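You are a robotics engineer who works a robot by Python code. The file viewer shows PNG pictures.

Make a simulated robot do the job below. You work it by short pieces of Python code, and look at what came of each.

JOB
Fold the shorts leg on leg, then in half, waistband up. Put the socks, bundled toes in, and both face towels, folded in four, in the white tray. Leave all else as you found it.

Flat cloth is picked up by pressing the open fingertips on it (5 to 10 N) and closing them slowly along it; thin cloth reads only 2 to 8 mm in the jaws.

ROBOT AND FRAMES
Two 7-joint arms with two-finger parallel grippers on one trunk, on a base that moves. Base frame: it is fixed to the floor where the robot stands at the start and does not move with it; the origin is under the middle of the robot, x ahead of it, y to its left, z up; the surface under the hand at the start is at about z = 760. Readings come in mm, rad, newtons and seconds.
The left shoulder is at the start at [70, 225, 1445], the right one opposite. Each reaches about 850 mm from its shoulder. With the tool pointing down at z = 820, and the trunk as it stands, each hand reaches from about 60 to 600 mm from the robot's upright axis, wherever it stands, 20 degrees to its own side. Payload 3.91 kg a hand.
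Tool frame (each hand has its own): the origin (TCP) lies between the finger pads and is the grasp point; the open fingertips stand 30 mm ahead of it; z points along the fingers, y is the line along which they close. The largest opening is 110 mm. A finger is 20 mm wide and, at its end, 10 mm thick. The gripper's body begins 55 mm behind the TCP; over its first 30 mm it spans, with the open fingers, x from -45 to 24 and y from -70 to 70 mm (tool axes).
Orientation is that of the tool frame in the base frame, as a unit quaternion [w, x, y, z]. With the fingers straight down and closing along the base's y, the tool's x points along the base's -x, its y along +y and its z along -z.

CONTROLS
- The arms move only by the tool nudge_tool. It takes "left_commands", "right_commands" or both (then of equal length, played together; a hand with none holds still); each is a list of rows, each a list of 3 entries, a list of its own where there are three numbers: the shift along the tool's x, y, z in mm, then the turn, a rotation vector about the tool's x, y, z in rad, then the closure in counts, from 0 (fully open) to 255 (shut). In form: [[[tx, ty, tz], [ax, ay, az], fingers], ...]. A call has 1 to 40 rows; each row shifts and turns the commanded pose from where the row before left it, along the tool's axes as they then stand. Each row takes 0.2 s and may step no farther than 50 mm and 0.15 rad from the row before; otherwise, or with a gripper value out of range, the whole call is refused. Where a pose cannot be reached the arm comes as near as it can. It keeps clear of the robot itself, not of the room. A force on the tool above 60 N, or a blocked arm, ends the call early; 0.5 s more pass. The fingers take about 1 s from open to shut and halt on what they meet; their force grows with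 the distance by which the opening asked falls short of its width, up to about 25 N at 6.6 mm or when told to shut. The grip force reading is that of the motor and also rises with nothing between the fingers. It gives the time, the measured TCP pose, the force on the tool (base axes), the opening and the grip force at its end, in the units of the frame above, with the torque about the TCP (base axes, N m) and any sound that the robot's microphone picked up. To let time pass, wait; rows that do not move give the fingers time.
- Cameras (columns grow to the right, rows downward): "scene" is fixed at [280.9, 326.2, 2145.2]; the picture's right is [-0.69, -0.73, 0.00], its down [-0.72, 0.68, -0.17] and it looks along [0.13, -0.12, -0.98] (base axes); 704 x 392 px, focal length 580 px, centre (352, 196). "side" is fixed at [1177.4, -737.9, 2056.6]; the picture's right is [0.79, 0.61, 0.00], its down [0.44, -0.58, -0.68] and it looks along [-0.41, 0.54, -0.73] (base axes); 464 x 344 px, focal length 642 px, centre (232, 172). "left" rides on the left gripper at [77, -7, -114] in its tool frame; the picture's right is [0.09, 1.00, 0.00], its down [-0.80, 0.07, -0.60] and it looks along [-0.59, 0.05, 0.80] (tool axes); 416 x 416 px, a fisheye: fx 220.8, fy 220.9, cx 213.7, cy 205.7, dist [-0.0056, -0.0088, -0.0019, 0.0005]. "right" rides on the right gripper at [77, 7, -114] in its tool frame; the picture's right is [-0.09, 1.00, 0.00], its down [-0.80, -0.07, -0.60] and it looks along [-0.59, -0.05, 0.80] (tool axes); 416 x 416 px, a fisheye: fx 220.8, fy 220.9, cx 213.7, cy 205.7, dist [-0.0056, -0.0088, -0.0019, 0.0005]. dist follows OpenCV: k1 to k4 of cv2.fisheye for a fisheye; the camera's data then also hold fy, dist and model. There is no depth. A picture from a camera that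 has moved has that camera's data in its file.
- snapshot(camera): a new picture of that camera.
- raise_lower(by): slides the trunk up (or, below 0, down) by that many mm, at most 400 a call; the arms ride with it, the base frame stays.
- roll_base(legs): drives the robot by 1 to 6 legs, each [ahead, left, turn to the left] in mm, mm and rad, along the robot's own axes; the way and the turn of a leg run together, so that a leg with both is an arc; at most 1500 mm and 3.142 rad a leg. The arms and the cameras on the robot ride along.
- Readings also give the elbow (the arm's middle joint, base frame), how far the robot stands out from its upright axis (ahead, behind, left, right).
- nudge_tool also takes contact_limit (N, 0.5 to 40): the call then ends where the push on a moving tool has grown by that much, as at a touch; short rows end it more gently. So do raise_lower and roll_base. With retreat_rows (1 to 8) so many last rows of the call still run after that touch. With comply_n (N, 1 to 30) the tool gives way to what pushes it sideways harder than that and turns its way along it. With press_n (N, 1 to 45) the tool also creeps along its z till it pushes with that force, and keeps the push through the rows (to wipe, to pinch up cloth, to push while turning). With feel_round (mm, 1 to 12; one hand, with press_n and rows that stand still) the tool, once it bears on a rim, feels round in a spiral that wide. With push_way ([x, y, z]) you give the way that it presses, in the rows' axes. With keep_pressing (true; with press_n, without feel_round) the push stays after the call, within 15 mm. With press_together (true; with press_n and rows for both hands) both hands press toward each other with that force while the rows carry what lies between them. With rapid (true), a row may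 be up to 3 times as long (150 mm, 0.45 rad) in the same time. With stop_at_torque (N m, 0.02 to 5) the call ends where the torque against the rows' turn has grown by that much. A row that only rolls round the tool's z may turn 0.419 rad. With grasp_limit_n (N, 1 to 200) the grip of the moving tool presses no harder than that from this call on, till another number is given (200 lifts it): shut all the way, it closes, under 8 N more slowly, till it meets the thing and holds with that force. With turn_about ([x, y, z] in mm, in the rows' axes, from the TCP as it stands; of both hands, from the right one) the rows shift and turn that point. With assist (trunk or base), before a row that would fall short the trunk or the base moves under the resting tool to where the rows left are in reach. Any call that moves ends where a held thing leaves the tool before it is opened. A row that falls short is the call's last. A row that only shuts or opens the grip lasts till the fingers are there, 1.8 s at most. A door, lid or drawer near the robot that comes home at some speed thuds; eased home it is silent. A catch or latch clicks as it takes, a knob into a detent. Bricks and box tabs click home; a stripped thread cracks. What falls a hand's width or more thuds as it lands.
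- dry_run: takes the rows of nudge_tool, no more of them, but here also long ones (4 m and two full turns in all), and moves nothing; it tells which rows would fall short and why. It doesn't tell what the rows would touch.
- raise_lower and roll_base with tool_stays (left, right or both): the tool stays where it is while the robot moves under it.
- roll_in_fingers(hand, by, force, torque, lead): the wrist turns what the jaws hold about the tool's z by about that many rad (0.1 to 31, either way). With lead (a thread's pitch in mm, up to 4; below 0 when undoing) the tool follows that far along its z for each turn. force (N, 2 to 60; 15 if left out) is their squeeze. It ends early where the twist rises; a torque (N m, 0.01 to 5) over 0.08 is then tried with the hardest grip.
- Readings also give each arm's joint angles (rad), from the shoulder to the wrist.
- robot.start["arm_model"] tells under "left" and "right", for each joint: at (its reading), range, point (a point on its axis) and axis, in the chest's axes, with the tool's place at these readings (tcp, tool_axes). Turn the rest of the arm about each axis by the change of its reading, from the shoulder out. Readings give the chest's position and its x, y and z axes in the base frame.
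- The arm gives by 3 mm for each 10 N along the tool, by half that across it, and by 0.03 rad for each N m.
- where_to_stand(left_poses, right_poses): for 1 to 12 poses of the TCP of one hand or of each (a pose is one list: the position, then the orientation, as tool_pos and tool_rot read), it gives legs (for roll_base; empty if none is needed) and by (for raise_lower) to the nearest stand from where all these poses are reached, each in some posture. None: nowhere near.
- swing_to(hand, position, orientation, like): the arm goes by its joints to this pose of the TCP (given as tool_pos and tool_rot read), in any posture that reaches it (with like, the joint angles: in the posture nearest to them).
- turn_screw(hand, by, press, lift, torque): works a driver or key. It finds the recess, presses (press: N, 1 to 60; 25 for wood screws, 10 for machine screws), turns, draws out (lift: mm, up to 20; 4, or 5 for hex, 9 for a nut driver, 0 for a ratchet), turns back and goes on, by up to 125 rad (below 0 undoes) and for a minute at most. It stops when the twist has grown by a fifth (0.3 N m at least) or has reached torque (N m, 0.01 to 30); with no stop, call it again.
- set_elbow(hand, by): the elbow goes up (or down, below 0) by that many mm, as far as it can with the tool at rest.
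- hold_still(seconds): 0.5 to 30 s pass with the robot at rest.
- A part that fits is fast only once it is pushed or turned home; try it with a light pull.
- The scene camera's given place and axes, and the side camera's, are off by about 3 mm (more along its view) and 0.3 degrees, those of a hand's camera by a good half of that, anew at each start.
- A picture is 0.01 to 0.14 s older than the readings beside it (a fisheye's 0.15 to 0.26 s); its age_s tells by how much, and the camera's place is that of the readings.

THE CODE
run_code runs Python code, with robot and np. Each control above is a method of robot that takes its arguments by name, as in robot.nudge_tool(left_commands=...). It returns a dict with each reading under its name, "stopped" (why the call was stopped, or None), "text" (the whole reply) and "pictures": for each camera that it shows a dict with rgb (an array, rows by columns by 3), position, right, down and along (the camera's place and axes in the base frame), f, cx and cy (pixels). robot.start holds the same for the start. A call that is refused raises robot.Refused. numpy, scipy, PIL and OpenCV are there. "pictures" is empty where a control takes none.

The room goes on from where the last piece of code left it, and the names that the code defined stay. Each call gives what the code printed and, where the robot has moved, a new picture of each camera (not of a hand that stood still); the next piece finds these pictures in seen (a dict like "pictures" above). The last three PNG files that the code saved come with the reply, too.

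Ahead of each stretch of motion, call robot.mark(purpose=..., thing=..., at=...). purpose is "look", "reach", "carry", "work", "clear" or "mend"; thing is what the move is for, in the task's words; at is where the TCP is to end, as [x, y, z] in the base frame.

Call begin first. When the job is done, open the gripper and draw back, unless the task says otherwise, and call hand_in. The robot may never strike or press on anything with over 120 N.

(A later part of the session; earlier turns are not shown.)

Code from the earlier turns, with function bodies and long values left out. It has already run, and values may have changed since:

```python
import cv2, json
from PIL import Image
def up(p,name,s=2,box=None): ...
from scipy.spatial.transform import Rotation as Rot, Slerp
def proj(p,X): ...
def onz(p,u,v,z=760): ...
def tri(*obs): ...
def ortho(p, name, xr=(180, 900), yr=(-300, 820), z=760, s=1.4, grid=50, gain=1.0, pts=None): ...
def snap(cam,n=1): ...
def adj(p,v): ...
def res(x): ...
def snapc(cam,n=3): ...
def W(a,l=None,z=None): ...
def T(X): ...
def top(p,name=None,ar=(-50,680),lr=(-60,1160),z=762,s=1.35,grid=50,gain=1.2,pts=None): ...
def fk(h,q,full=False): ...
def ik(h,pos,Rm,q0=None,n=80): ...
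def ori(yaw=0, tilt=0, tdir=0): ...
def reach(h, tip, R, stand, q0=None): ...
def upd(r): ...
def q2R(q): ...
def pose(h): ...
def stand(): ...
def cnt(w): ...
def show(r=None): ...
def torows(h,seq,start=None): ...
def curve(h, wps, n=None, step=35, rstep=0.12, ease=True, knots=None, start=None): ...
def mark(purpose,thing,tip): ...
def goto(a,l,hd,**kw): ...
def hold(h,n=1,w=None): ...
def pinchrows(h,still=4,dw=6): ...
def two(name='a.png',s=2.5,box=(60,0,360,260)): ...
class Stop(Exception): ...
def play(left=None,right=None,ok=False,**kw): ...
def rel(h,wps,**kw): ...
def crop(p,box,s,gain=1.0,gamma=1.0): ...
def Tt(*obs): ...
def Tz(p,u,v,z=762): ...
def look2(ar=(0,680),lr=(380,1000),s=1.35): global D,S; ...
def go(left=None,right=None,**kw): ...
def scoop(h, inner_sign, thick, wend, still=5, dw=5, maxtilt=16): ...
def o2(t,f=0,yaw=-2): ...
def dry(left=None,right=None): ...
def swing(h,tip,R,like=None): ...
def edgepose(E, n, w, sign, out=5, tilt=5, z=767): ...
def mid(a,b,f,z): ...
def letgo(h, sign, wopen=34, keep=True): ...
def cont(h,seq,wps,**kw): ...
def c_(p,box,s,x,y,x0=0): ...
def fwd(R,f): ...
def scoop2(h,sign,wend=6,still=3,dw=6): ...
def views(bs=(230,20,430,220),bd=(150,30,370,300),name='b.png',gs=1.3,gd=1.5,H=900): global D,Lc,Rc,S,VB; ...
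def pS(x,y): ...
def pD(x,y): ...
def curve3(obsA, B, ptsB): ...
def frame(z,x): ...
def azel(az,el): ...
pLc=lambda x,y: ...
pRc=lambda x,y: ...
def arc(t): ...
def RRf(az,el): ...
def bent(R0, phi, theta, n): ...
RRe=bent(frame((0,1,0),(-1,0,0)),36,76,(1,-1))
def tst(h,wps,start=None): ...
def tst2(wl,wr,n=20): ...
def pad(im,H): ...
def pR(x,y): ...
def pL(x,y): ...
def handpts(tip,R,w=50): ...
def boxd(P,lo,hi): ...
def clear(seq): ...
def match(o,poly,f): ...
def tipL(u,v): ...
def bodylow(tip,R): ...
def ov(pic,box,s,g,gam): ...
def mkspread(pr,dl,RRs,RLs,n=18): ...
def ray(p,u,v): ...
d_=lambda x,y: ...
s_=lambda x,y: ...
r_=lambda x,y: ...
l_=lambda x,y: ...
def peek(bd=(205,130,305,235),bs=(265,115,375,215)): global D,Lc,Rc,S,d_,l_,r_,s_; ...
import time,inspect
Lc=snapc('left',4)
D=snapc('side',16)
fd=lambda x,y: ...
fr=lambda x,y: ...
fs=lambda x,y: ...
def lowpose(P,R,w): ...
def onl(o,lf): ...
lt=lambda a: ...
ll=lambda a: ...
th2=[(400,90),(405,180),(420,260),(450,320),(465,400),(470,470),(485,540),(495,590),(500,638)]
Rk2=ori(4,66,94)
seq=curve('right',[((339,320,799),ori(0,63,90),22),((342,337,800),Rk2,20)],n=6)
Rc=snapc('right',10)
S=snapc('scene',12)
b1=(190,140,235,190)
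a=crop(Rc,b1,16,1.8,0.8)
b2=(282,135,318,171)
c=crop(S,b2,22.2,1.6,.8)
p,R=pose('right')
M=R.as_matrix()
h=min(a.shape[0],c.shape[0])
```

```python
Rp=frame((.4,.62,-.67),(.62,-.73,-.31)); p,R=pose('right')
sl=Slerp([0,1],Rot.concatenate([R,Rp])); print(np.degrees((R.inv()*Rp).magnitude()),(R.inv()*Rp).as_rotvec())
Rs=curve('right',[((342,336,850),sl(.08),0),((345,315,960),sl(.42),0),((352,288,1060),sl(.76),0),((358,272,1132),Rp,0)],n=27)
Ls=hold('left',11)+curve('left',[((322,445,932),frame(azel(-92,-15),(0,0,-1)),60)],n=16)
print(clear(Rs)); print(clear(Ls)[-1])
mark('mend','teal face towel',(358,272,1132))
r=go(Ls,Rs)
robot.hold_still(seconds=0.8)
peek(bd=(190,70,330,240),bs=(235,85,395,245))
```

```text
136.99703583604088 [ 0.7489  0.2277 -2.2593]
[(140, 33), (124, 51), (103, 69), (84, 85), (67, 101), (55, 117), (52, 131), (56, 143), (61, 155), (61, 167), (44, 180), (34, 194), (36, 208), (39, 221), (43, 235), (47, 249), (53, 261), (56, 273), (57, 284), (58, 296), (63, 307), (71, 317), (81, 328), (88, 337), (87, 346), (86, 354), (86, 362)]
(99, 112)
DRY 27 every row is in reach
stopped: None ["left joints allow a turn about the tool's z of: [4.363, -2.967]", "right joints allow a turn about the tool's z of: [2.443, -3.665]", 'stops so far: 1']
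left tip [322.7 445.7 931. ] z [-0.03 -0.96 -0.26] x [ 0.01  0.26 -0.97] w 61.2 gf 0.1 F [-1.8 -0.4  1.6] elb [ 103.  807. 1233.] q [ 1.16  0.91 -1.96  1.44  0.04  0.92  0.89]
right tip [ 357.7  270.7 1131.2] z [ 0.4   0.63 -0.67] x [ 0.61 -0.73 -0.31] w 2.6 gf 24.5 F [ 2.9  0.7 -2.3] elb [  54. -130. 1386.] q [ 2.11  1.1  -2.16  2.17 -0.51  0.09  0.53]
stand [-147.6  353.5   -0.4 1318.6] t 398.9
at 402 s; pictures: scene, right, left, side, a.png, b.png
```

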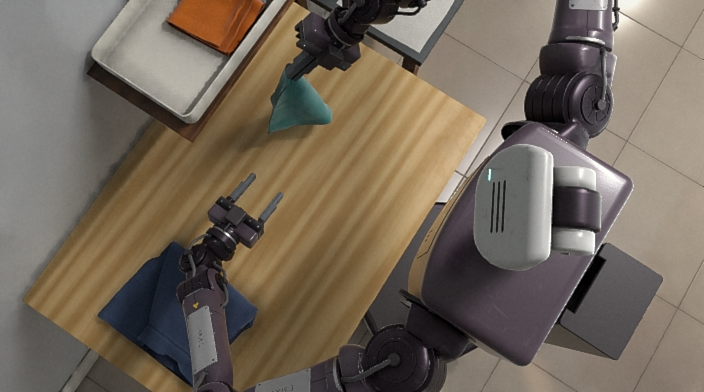

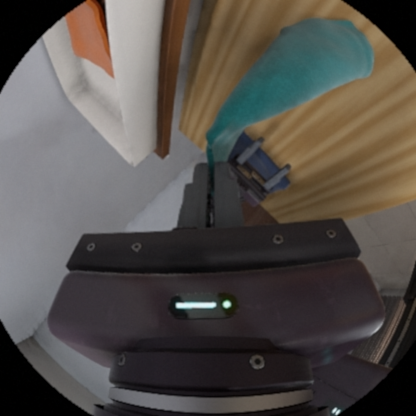

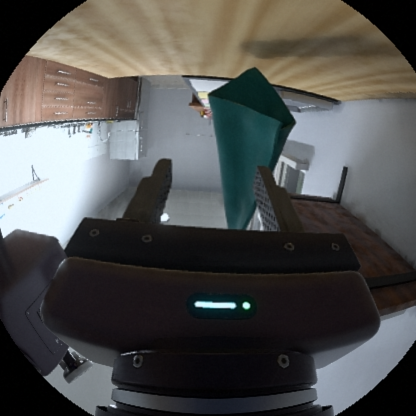

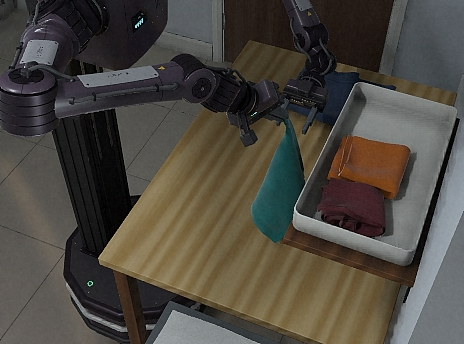

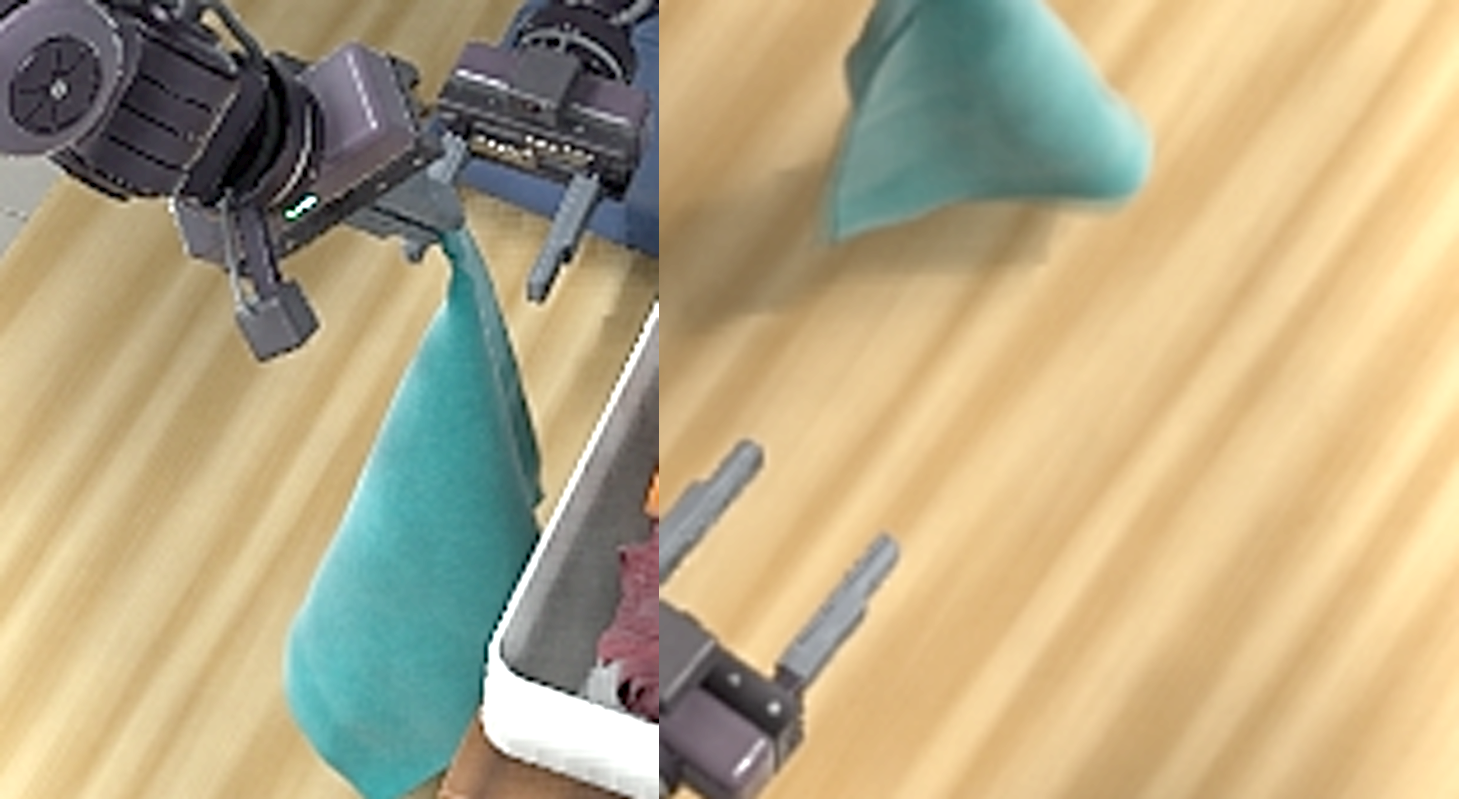

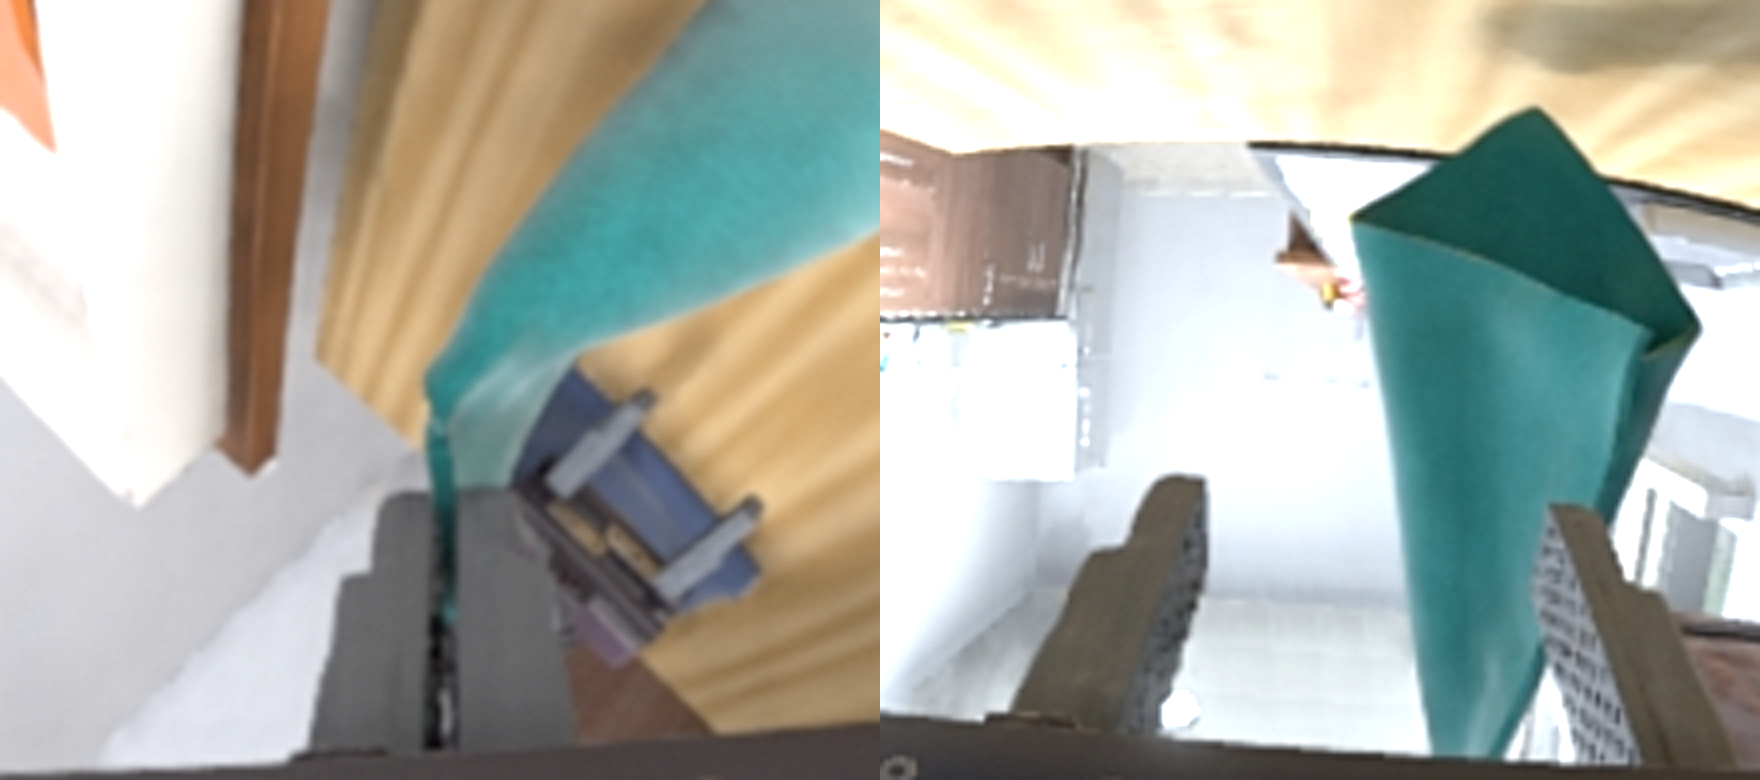

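```python
def cone(bs=(255,55,345,145),bl=(195,55,315,235),bd=(235,105,325,250)):
    global S,D,Lc,s_,l_,d_
    S=snapc('scene',8); D=snapc('side',8); Lc=snapc('left',6)
    ss=800/(bs[3]-bs[1]); sl=800/(bl[3]-bl[1]); sd=800/(bd[3]-bd[1])
    a=crop(S,bs,ss,1.7,.85)[:798]; b=crop(Lc,bl,sl,2.4,.8)[:798]; c=crop(D,bd,sd,2,.8)[:798]
    Image.fromarray(np.hstack([a,b,c])).save('a.png'); w1=a.shape[1]; w2=w1+b.shape[1]
    s_=lambda x,y:c_(S,bs,ss,x,y); l_=lambda x,y:c_(Lc,bl,sl,x,y,w1); d_=lambda x,y:c_(D,bd,sd,x,y,w2)
cone()
```

```text
at 402 s; pictures: a.png
```

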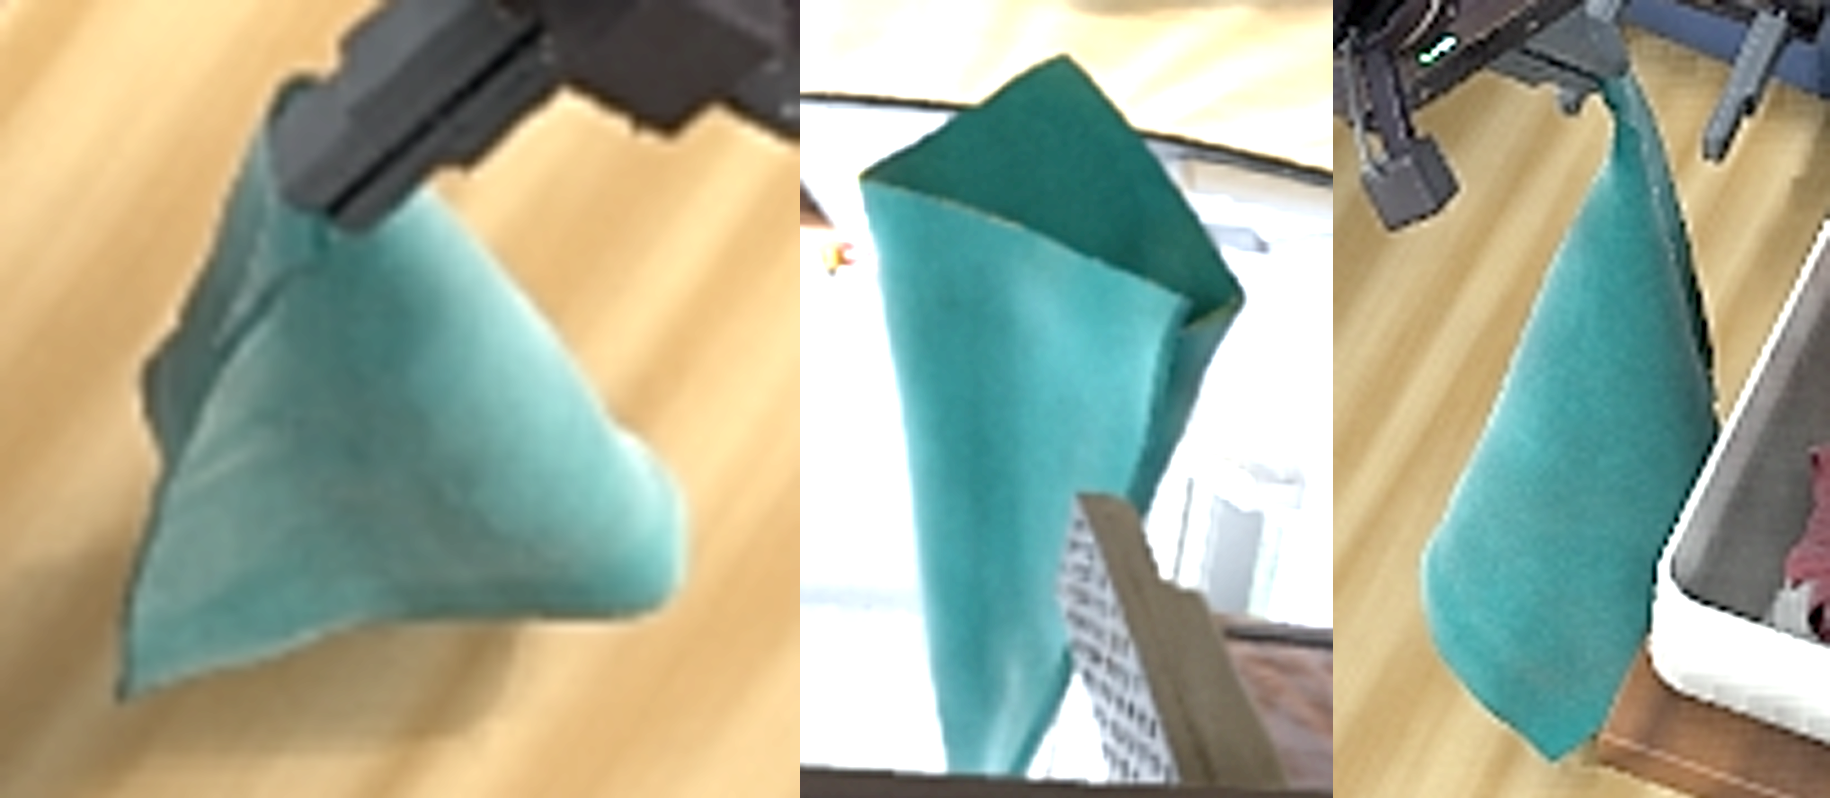

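```python
C,e=Tt(s_(122,700),l_(1190,298)); print(C,e)
bh=[(1190,298),(1130,272),(1060,240),(1000,215),(940,195),(865,180)]
for q in[(180,682),(260,655),(350,625),(450,615)]: print(match(s_(*q),bh,l_))
vh=[(1190,298),(1178,330),(1160,380),(1148,440),(1135,500)]
for q in[(124,660),(135,590),(150,520),(175,450)]: print(match(s_(*q),vh,l_))
print('bottom',Tt(l_(1063,55),d_(1555,762)))
```

```text
[398.1 344.3 882.7] [0.8, 0.8]
(array([388.9, 331.5, 878.8]), 0.1)
(array([377.2, 313.5, 873.1]), 0.0)
(array([364.1, 293.1, 866.5]), 0.1)
(array([345.7, 275.3, 859.2]), 0.1)
(array([394.1, 340.1, 913.6]), 0.0)
(array([396.6, 327.1, 932. ]), 0.0)
(array([399.9, 312.7, 944.5]), 0.0)
(array([405.3, 294.5, 942.9]), 0.0)
bottom (array([381.8, 198.6, 779.1]), [1.7, 1.7])
at 402 s; pictures: none, as the robot has not moved
```

```python
p,R=pose('right'); R2=Rot.from_euler('z',35,degrees=True)*R
Rs=curve('right',[(p+[-6,0,4],R2,0)],n=11)
Ls=curve('left',[((338,412,915),frame(azel(-90,-15),(0,0,-1)),56)],n=11)
print(clear(Rs)[-1],clear(Ls)[-1])
mark('mend','teal face towel',Ls[-1][0])
r=go(Ls,Rs)
r=robot.hold_still(seconds=1.0); upd(r)
cone(bs=(265,65,355,165),bl=(160,45,280,225),bd=(225,105,315,250))
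```

```text
(49, 365) (92, 95)
DRY 11 every row is in reach
stopped: None ["left joints allow a turn about the tool's z of: [4.363, -2.967]", "right joints allow a turn about the tool's z of: [3.142, -3.142]", 'stops so far: 1']
left tip [337.4 411.7 915.5] z [-0.   -0.97 -0.25] x [-0.    0.25 -0.97] w 58.2 gf 0.1 F [-2.3 -0.4  1.1] elb [ 120.  784. 1215.] q [ 1.12  0.81 -1.96  1.36  0.11  0.87  0.94]
right tip [ 352.4  271.2 1134.7] z [-0.03  0.74 -0.67] x [ 0.92 -0.25 -0.31] w 2.6 gf 24.7 F [ 2.5  0.7 -0.6] elb [  94. -100. 1402.] q [ 2.07  0.93 -2.17  1.82 -0.53  0.73  0.04]
stand [-147.6  353.5   -0.4 1318.7] t 405.7
at 407 s; pictures: scene, right, left, side, a.png
```

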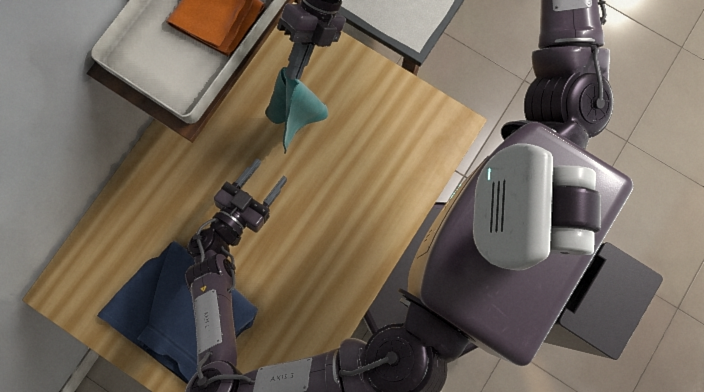

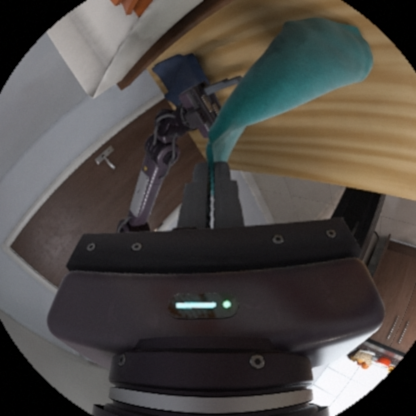

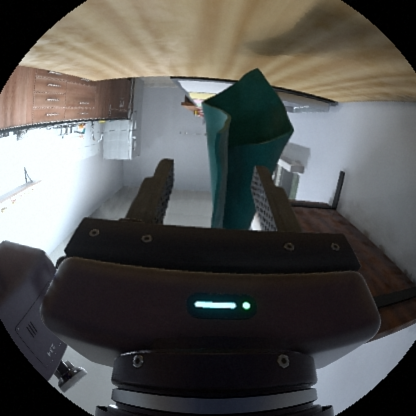

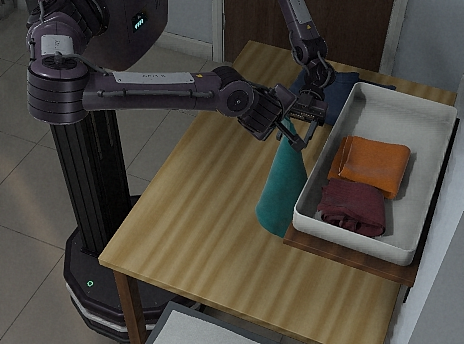

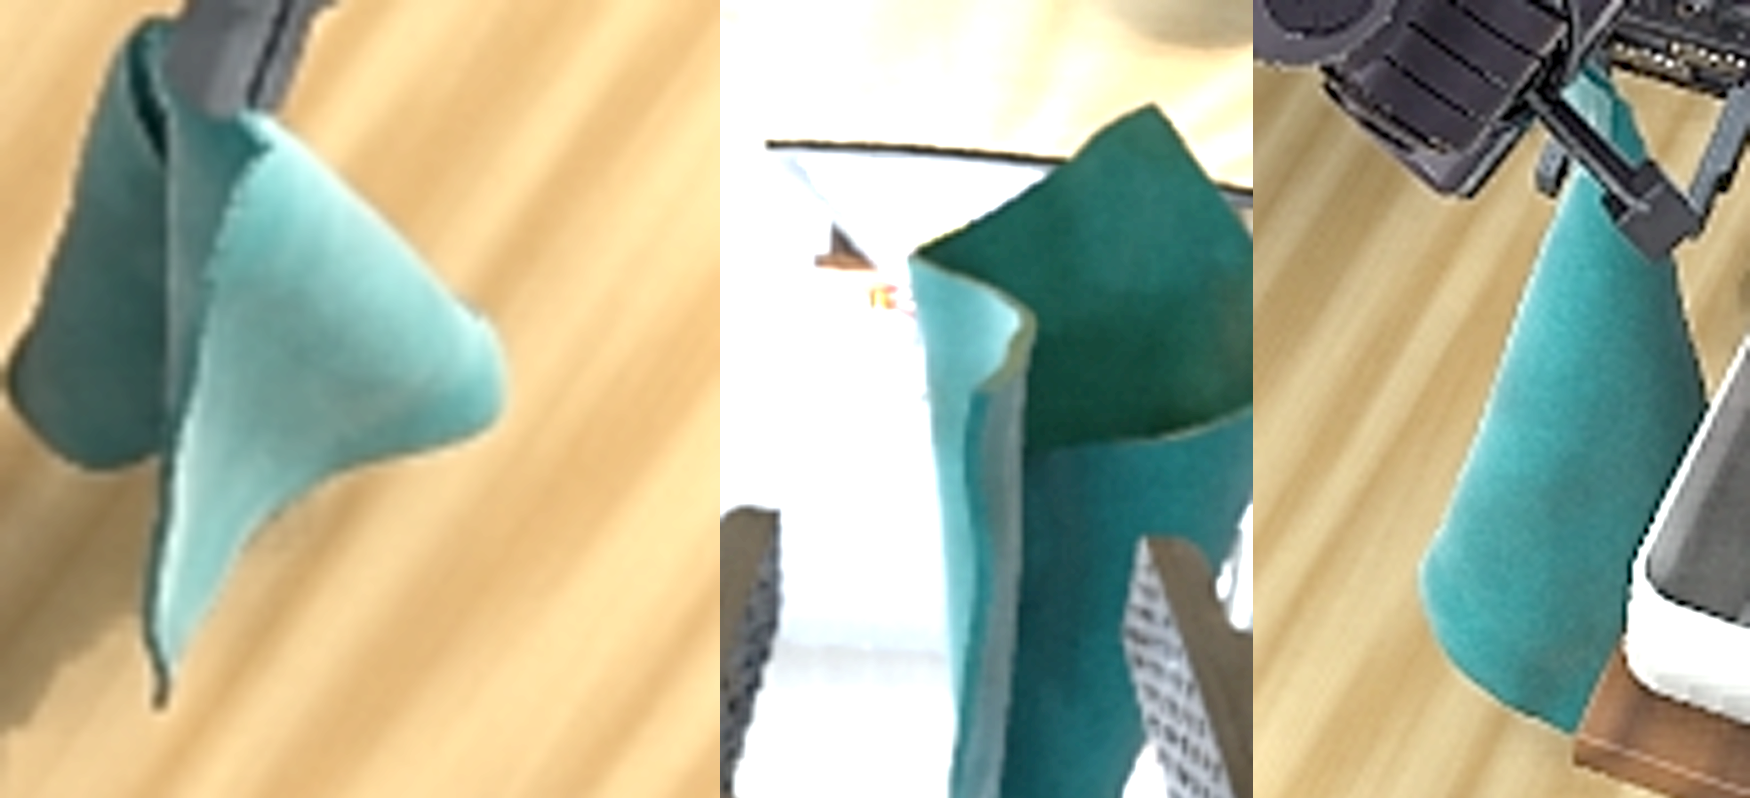

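```python
C,e=Tt(s_(160,708),l_(983,392)); print(C,e)
bh=[(983,392),(1005,370),(1022,345),(1030,320),(1000,292),(950,270),(915,257)]
for q in[(178,665),(205,610),(240,550),(290,500)]: print('b',match(s_(*q),bh,l_))
vh=[(983,392),(975,420),(975,480),(982,540),(980,600),(972,680),(965,790)]
for q in[(155,670),(150,620),(155,560),(162,500),(175,430)]: print('v',match(s_(*q),vh,l_))
print(pose('left')[0])
L0=snap('left',1)['rgb'].astype(float); time.sleep(.35); L1=snap('left',1)['rgb'].astype(float)
print(np.abs(L0-L1)[60:200,190:300].mean(),np.abs(L0-L1)[60:200,20:130].mean())
```

```text
[339.4 362.8 889. ] [0.0, 0.0]
b (array([342.7, 349.4, 886.4]), 0.0)
b (array([345.8, 331.9, 884.6]), 0.0)
b (array([347.2, 312.2, 884.9]), 0.0)
b (array([348.2, 288.6, 865.6]), 0.0)
v (array([340.8, 358.2, 913.7]), 0.0)
v (array([343.8, 351.1, 938.1]), 0.0)
v (array([344.5, 341.6, 967.5]), 0.0)
v (array([345.8, 331.6, 992.1]), 0.0)
v (array([ 348.6,  316.4, 1004.1]), 1.6)
[337.4392 412.3134 915.7851]
1.7285714285714286 2.4132900432900435
at 407 s; pictures: none, as the robot has not moved
```

```python
Rg=frame(azel(-83,-13),(0,0,-1))
Ls=curve('left',[((339,372,911),Rg,50),((344,337,904.5),Rg,40)],n=7)
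mark('mend','teal face towel',Ls[-1][0])
r=go(Ls+[(Ls[-1][0],Rg,24)]+[(Ls[-1][0],Rg,0)]*3)
cone(bs=(255,75,345,175),bl=(160,75,280,235),bd=(225,105,315,250))
```

```text
DRY 11 every row is in reach
stopped: None ["left joints allow a turn about the tool's z of: [4.363, -3.142]", 'stops so far: 1']
left tip [343.9 336.5 905. ] z [ 0.12 -0.97 -0.22] x [-0.03  0.22 -0.97] w 3.2 gf 24.9 F [-1.6 -0.4  1. ] elb [ 125.  757. 1181.] q [ 0.99  0.69 -1.85  1.39  0.17  0.64  0.96]
right tip [ 352.4  270.8 1134.6] z [-0.03  0.74 -0.67] x [ 0.92 -0.25 -0.31] w 2.6 gf 25.2 F [ 2.3  0.8 -0.5] elb [  94. -100. 1402.] q [ 2.07  0.93 -2.17  1.82 -0.53  0.73  0.04]
stand [-147.6  353.5   -0.4 1318.7] t 410.2
at 410 s; pictures: scene, left, side, a.png
```

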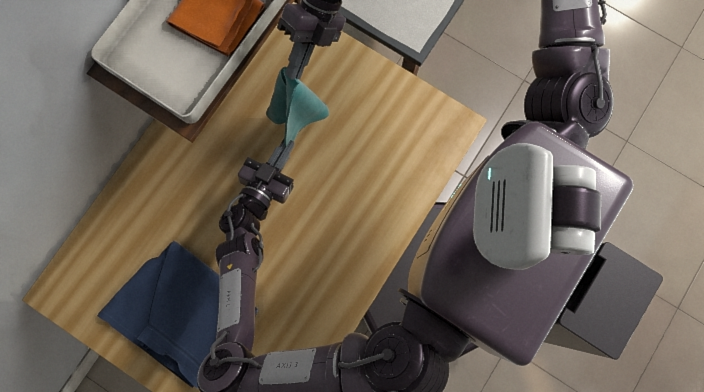

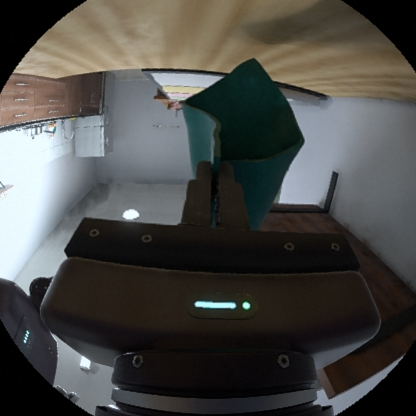

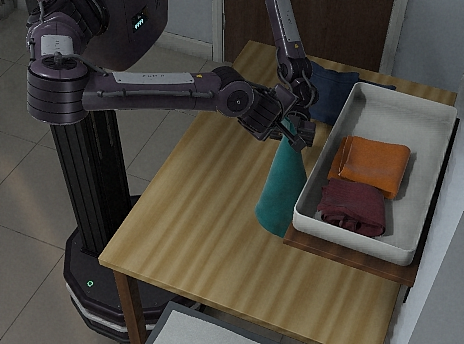

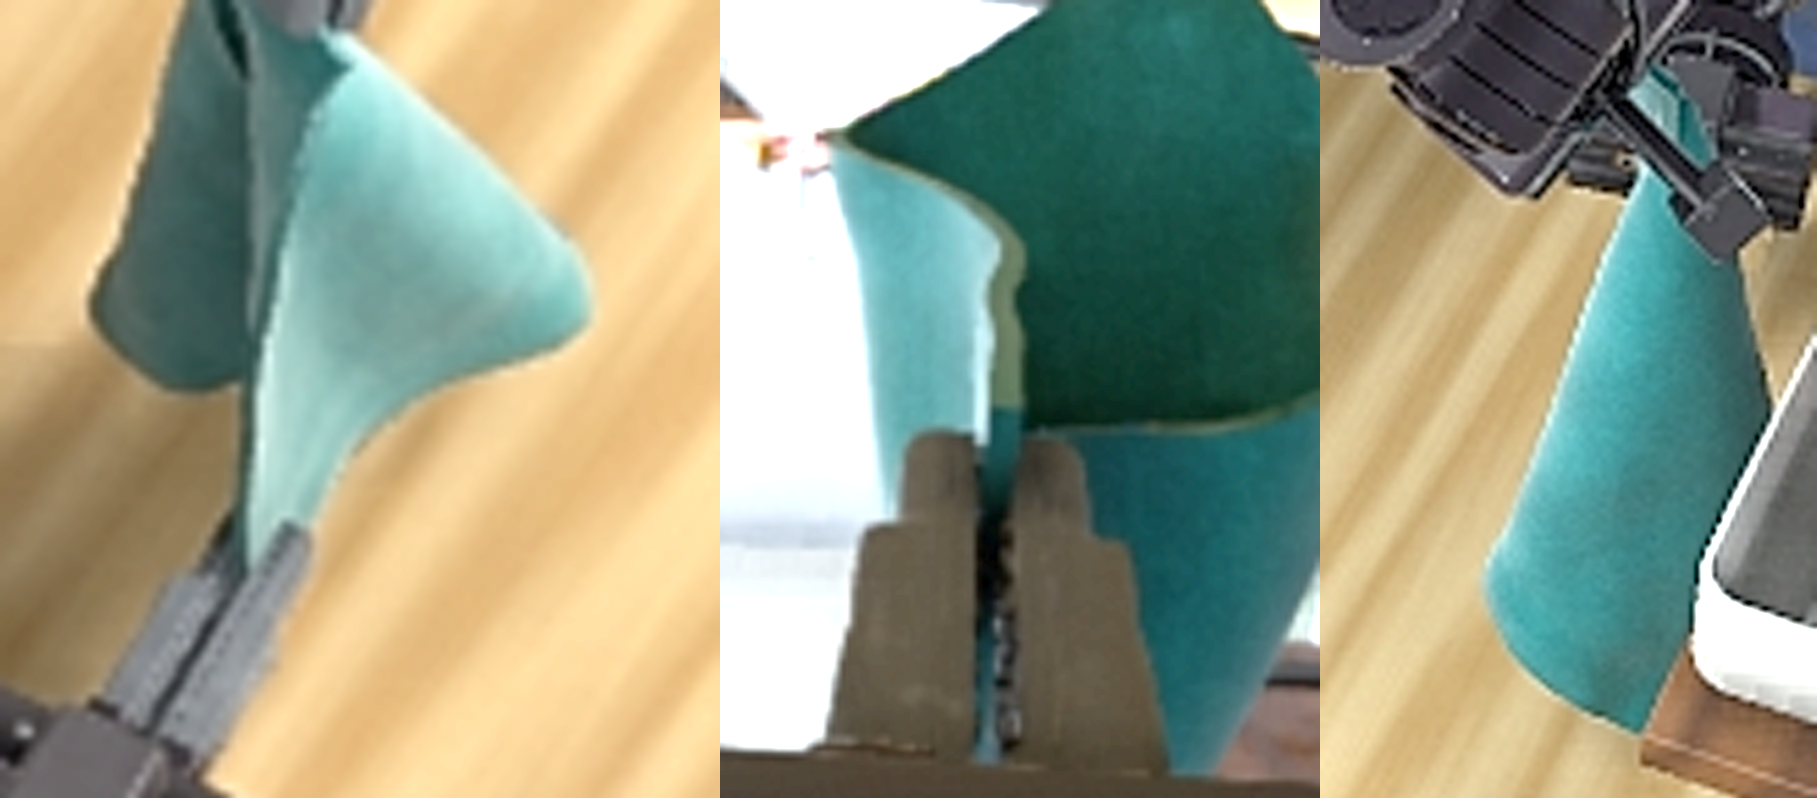

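```python
import linecache
fn=inspect.getsourcefile(mkspread) or mkspread.__code__.co_filename; print(fn)
pre_=fn.rstrip('0123456789>.py')
ks=[k for k in linecache.cache if k.startswith(pre_)]; print(len(ks),ks[-3:])
hits=[k for k in ks if any('mkspread(' in l for l in linecache.getlines(k))]; print(hits)
```

```text
code127
172 ['code169', 'code170', 'code171']
['code127', 'code171']
at 410 s; pictures: none, as the robot has not moved
```

```python
pl0,Rl0=pose('left'); pr0,Rr0=pose('right'); SH=50
Ls,Rs=mkspread((362,250+SH,1070),(3,228,-2),frame(azel(50,-28),(0,0,-1)),ori(-90,25,0),n=19)
print(clear(Ls)); print(clear(Rs))
pa=[(354,1036),(328,1014),(283,990),(230,956),(187,912),(176,891)]
k=[0,.13,.27,.46,.68,.9,1]
L2=curve('left',[((a+2,479+SH+min(i,3),z-2),ori(-90,t,0),0) for i,((a,z),t) in enumerate(zip(pa,(24,22,20,18,12,8)))],n=19,knots=k,start=Ls[-1][:2])
R2=curve('right',[((a,251+SH-min(i,2)*.5,z),RRf(az,el),0) for i,((a,z),(az,el)) in enumerate(zip(pa,((51,-28),(52,-28),(55,-30),(58,-33),(60,-36),(60,-38))))],n=19,knots=k,start=Rs[-1][:2])
tx=dry(Ls+L2,Rs+R2); print(tx)
print(RRe.as_matrix().round(2))
if 'every row' in tx:
    mark('work','teal face towel',Ls[-1][0])
    r=go(Ls,Rs)
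    views(bs=(180,40,410,280),bd=(150,40,370,290)); two(box=(0,0,416,300),s=2)
```

```text
[(90, 94), (81, 109), (73, 126), (68, 144), (64, 163), (61, 184), (62, 195), (63, 206), (65, 216), (66, 226), (68, 237), (69, 247), (70, 256), (72, 266), (74, 275), (76, 283), (78, 291), (80, 297), (82, 303)]
[(47, 364), (46, 363), (48, 362), (51, 361), (47, 359), (48, 357), (52, 355), (61, 351), (71, 344), (68, 335), (67, 327), (68, 319), (71, 312), (75, 306), (81, 300), (86, 296), (84, 291), (83, 288), (82, 285)]
every row is in reach
[[-0.74 -0.57  0.36]
 [-0.36  0.78  0.5 ]
 [-0.57  0.24 -0.78]]
DRY 19 every row is in reach
stopped: None ["left joints allow a turn about the tool's z of: [4.363, -1.745]", "right joints allow a turn about the tool's z of: [1.571, -4.538]", 'stops so far: 1']
left tip [ 365.3  527.2 1069.1] z [ 0.42  0.01 -0.91] x [-0.    1.    0.01] w 3.0 gf 25.6 F [ 1.7 -1.2 -1.2] elb [ 130.  784. 1401.] q [ 1.98  0.81 -1.97  2.08 -1.21 -0.22  1.24]
right tip [ 361.7  300.4 1070.2] z [ 0.57  0.68 -0.47] x [-0.3  -0.36 -0.88] w 2.6 gf 25.3 F [ 2.5  1.2 -0.7] elb [  61. -134. 1311.] q [ 1.57  1.14 -2.01  2.18 -0.08 -0.22  1.4 ]
stand [-147.6  353.5   -0.4 1319.8] t 414.6
at 416 s; pictures: scene, right, left, side, b.png, a.png
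```

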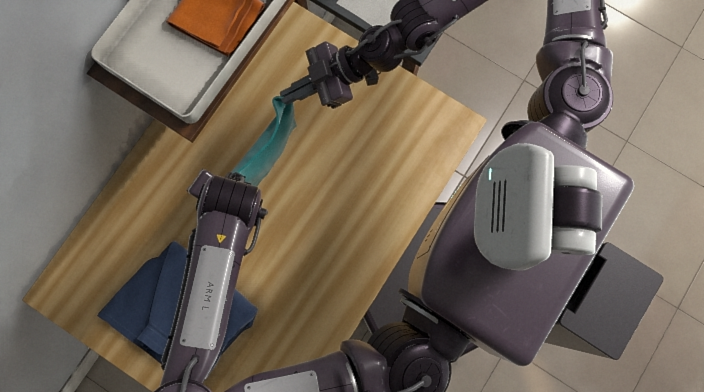

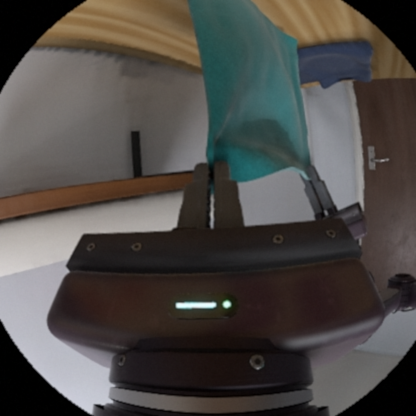

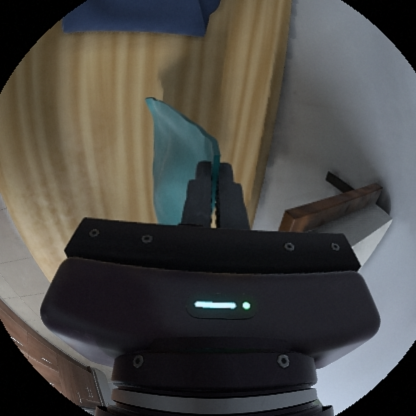

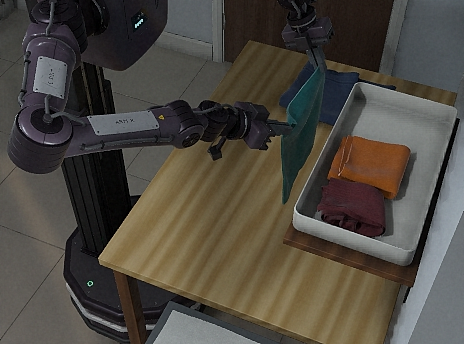

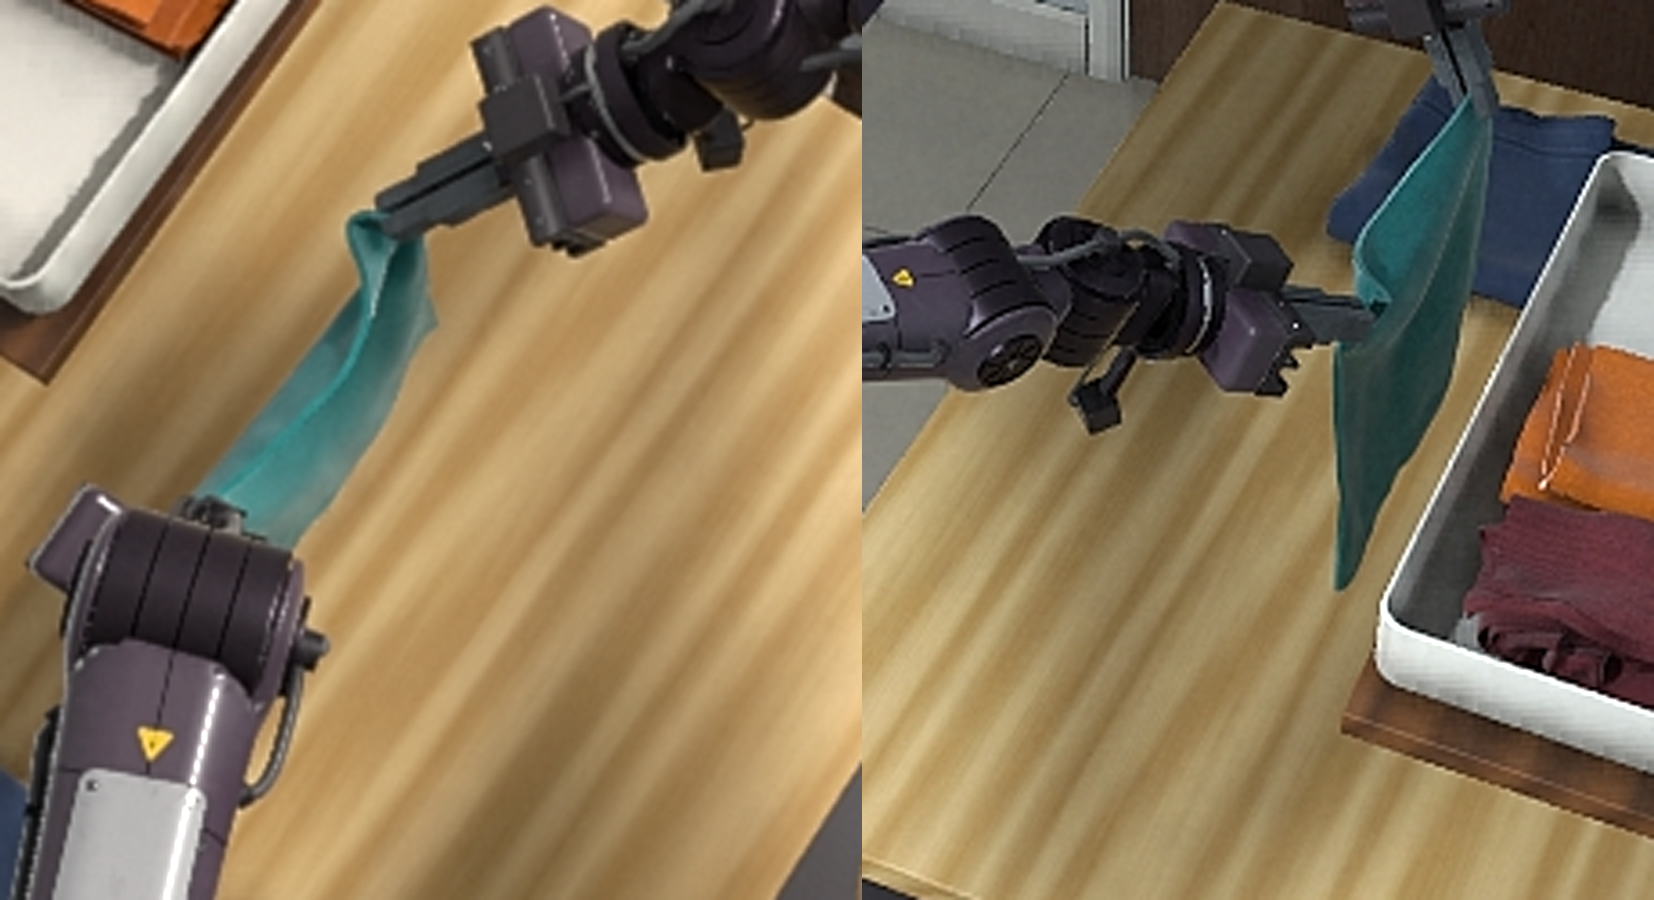

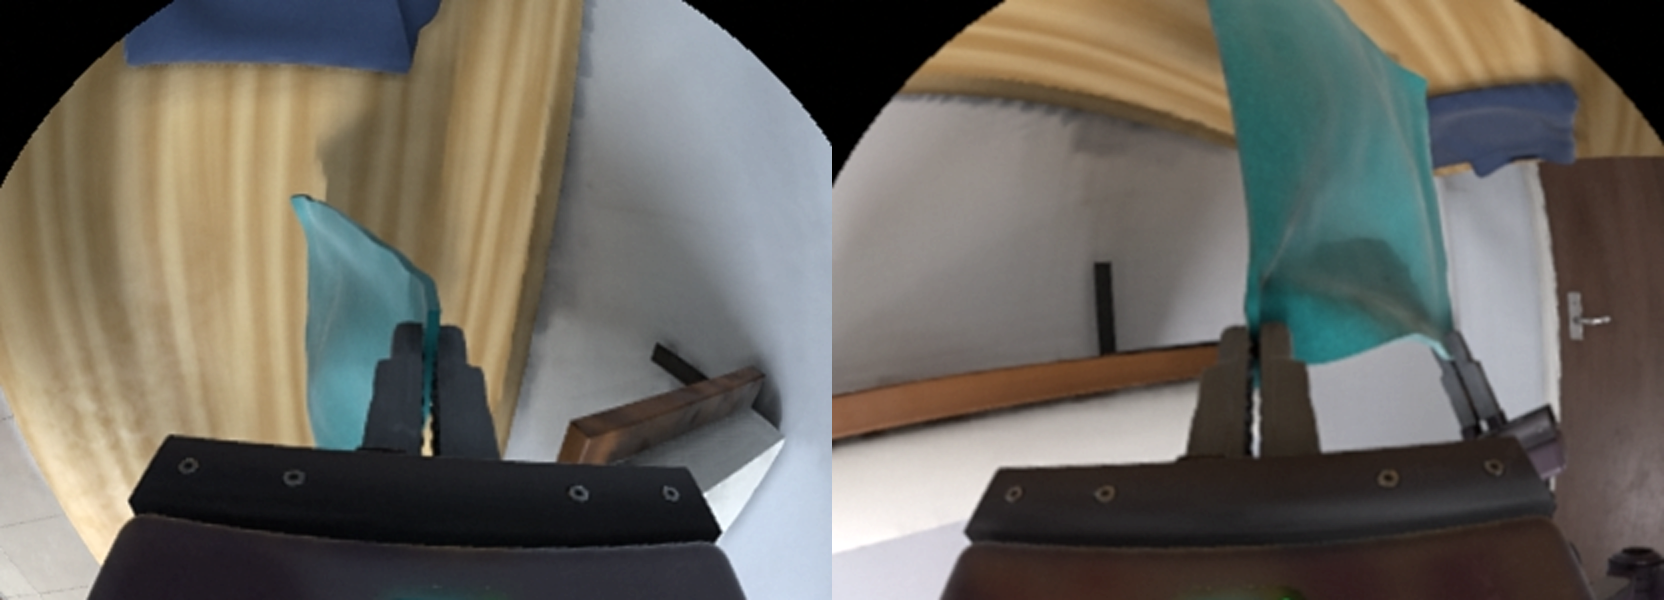

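```python
print('P1',Tt(pS(437,322),pD(1340,590)))
L2=curve('left',[((a+2,479+SH+min(i,3),z-2),ori(-90,t,0),0) for i,((a,z),t) in enumerate(zip(pa,(24,22,20,18,12,8)))],n=19,knots=k)
R2=curve('right',[((a,251+SH-min(i,2)*.5,z),RRf(az,el),0) for i,((a,z),(az,el)) in enumerate(zip(pa,((51,-28),(52,-28),(55,-30),(58,-33),(60,-36),(60,-38))))],n=19,knots=k)
mark('work','teal face towel',R2[-1][0])
r=go(L2,R2)
look2(ar=(50,500),lr=(180,650),s=1.8); two(box=(0,0,416,300),s=2)
```

```text
P1 (array([368.4, 283.9, 828.4]), [0.1, 0.1])
DRY 19 every row is in reach
stopped: None ["left joints allow a turn about the tool's z of: [4.363, -1.745]", "right joints allow a turn about the tool's z of: [2.269, -3.84]", 'stops so far: 1']
left tip [177.9 531.6 888.2] z [ 0.14 -0.   -0.99] x [-0.  1. -0.] w 3.0 gf 24.9 F [-0.6 -1.1 -0.9] elb [ 136.  794. 1308.] q [ 1.57  0.84 -2.17  2.26 -1.05 -0.5   1.31]
right tip [175.7 300.6 891.8] z [ 0.4   0.68 -0.62] x [-0.31 -0.53 -0.79] w 2.6 gf 25.3 F [ 1.7  1.1 -0.4] elb [  30. -137. 1236.] q [ 1.    1.15 -2.14  2.22  0.23 -0.27  0.79]
stand [-147.6  353.5   -0.4 1318.5] t 420.5
at 421 s; pictures: scene, right, left, side, b.png, a.png
```

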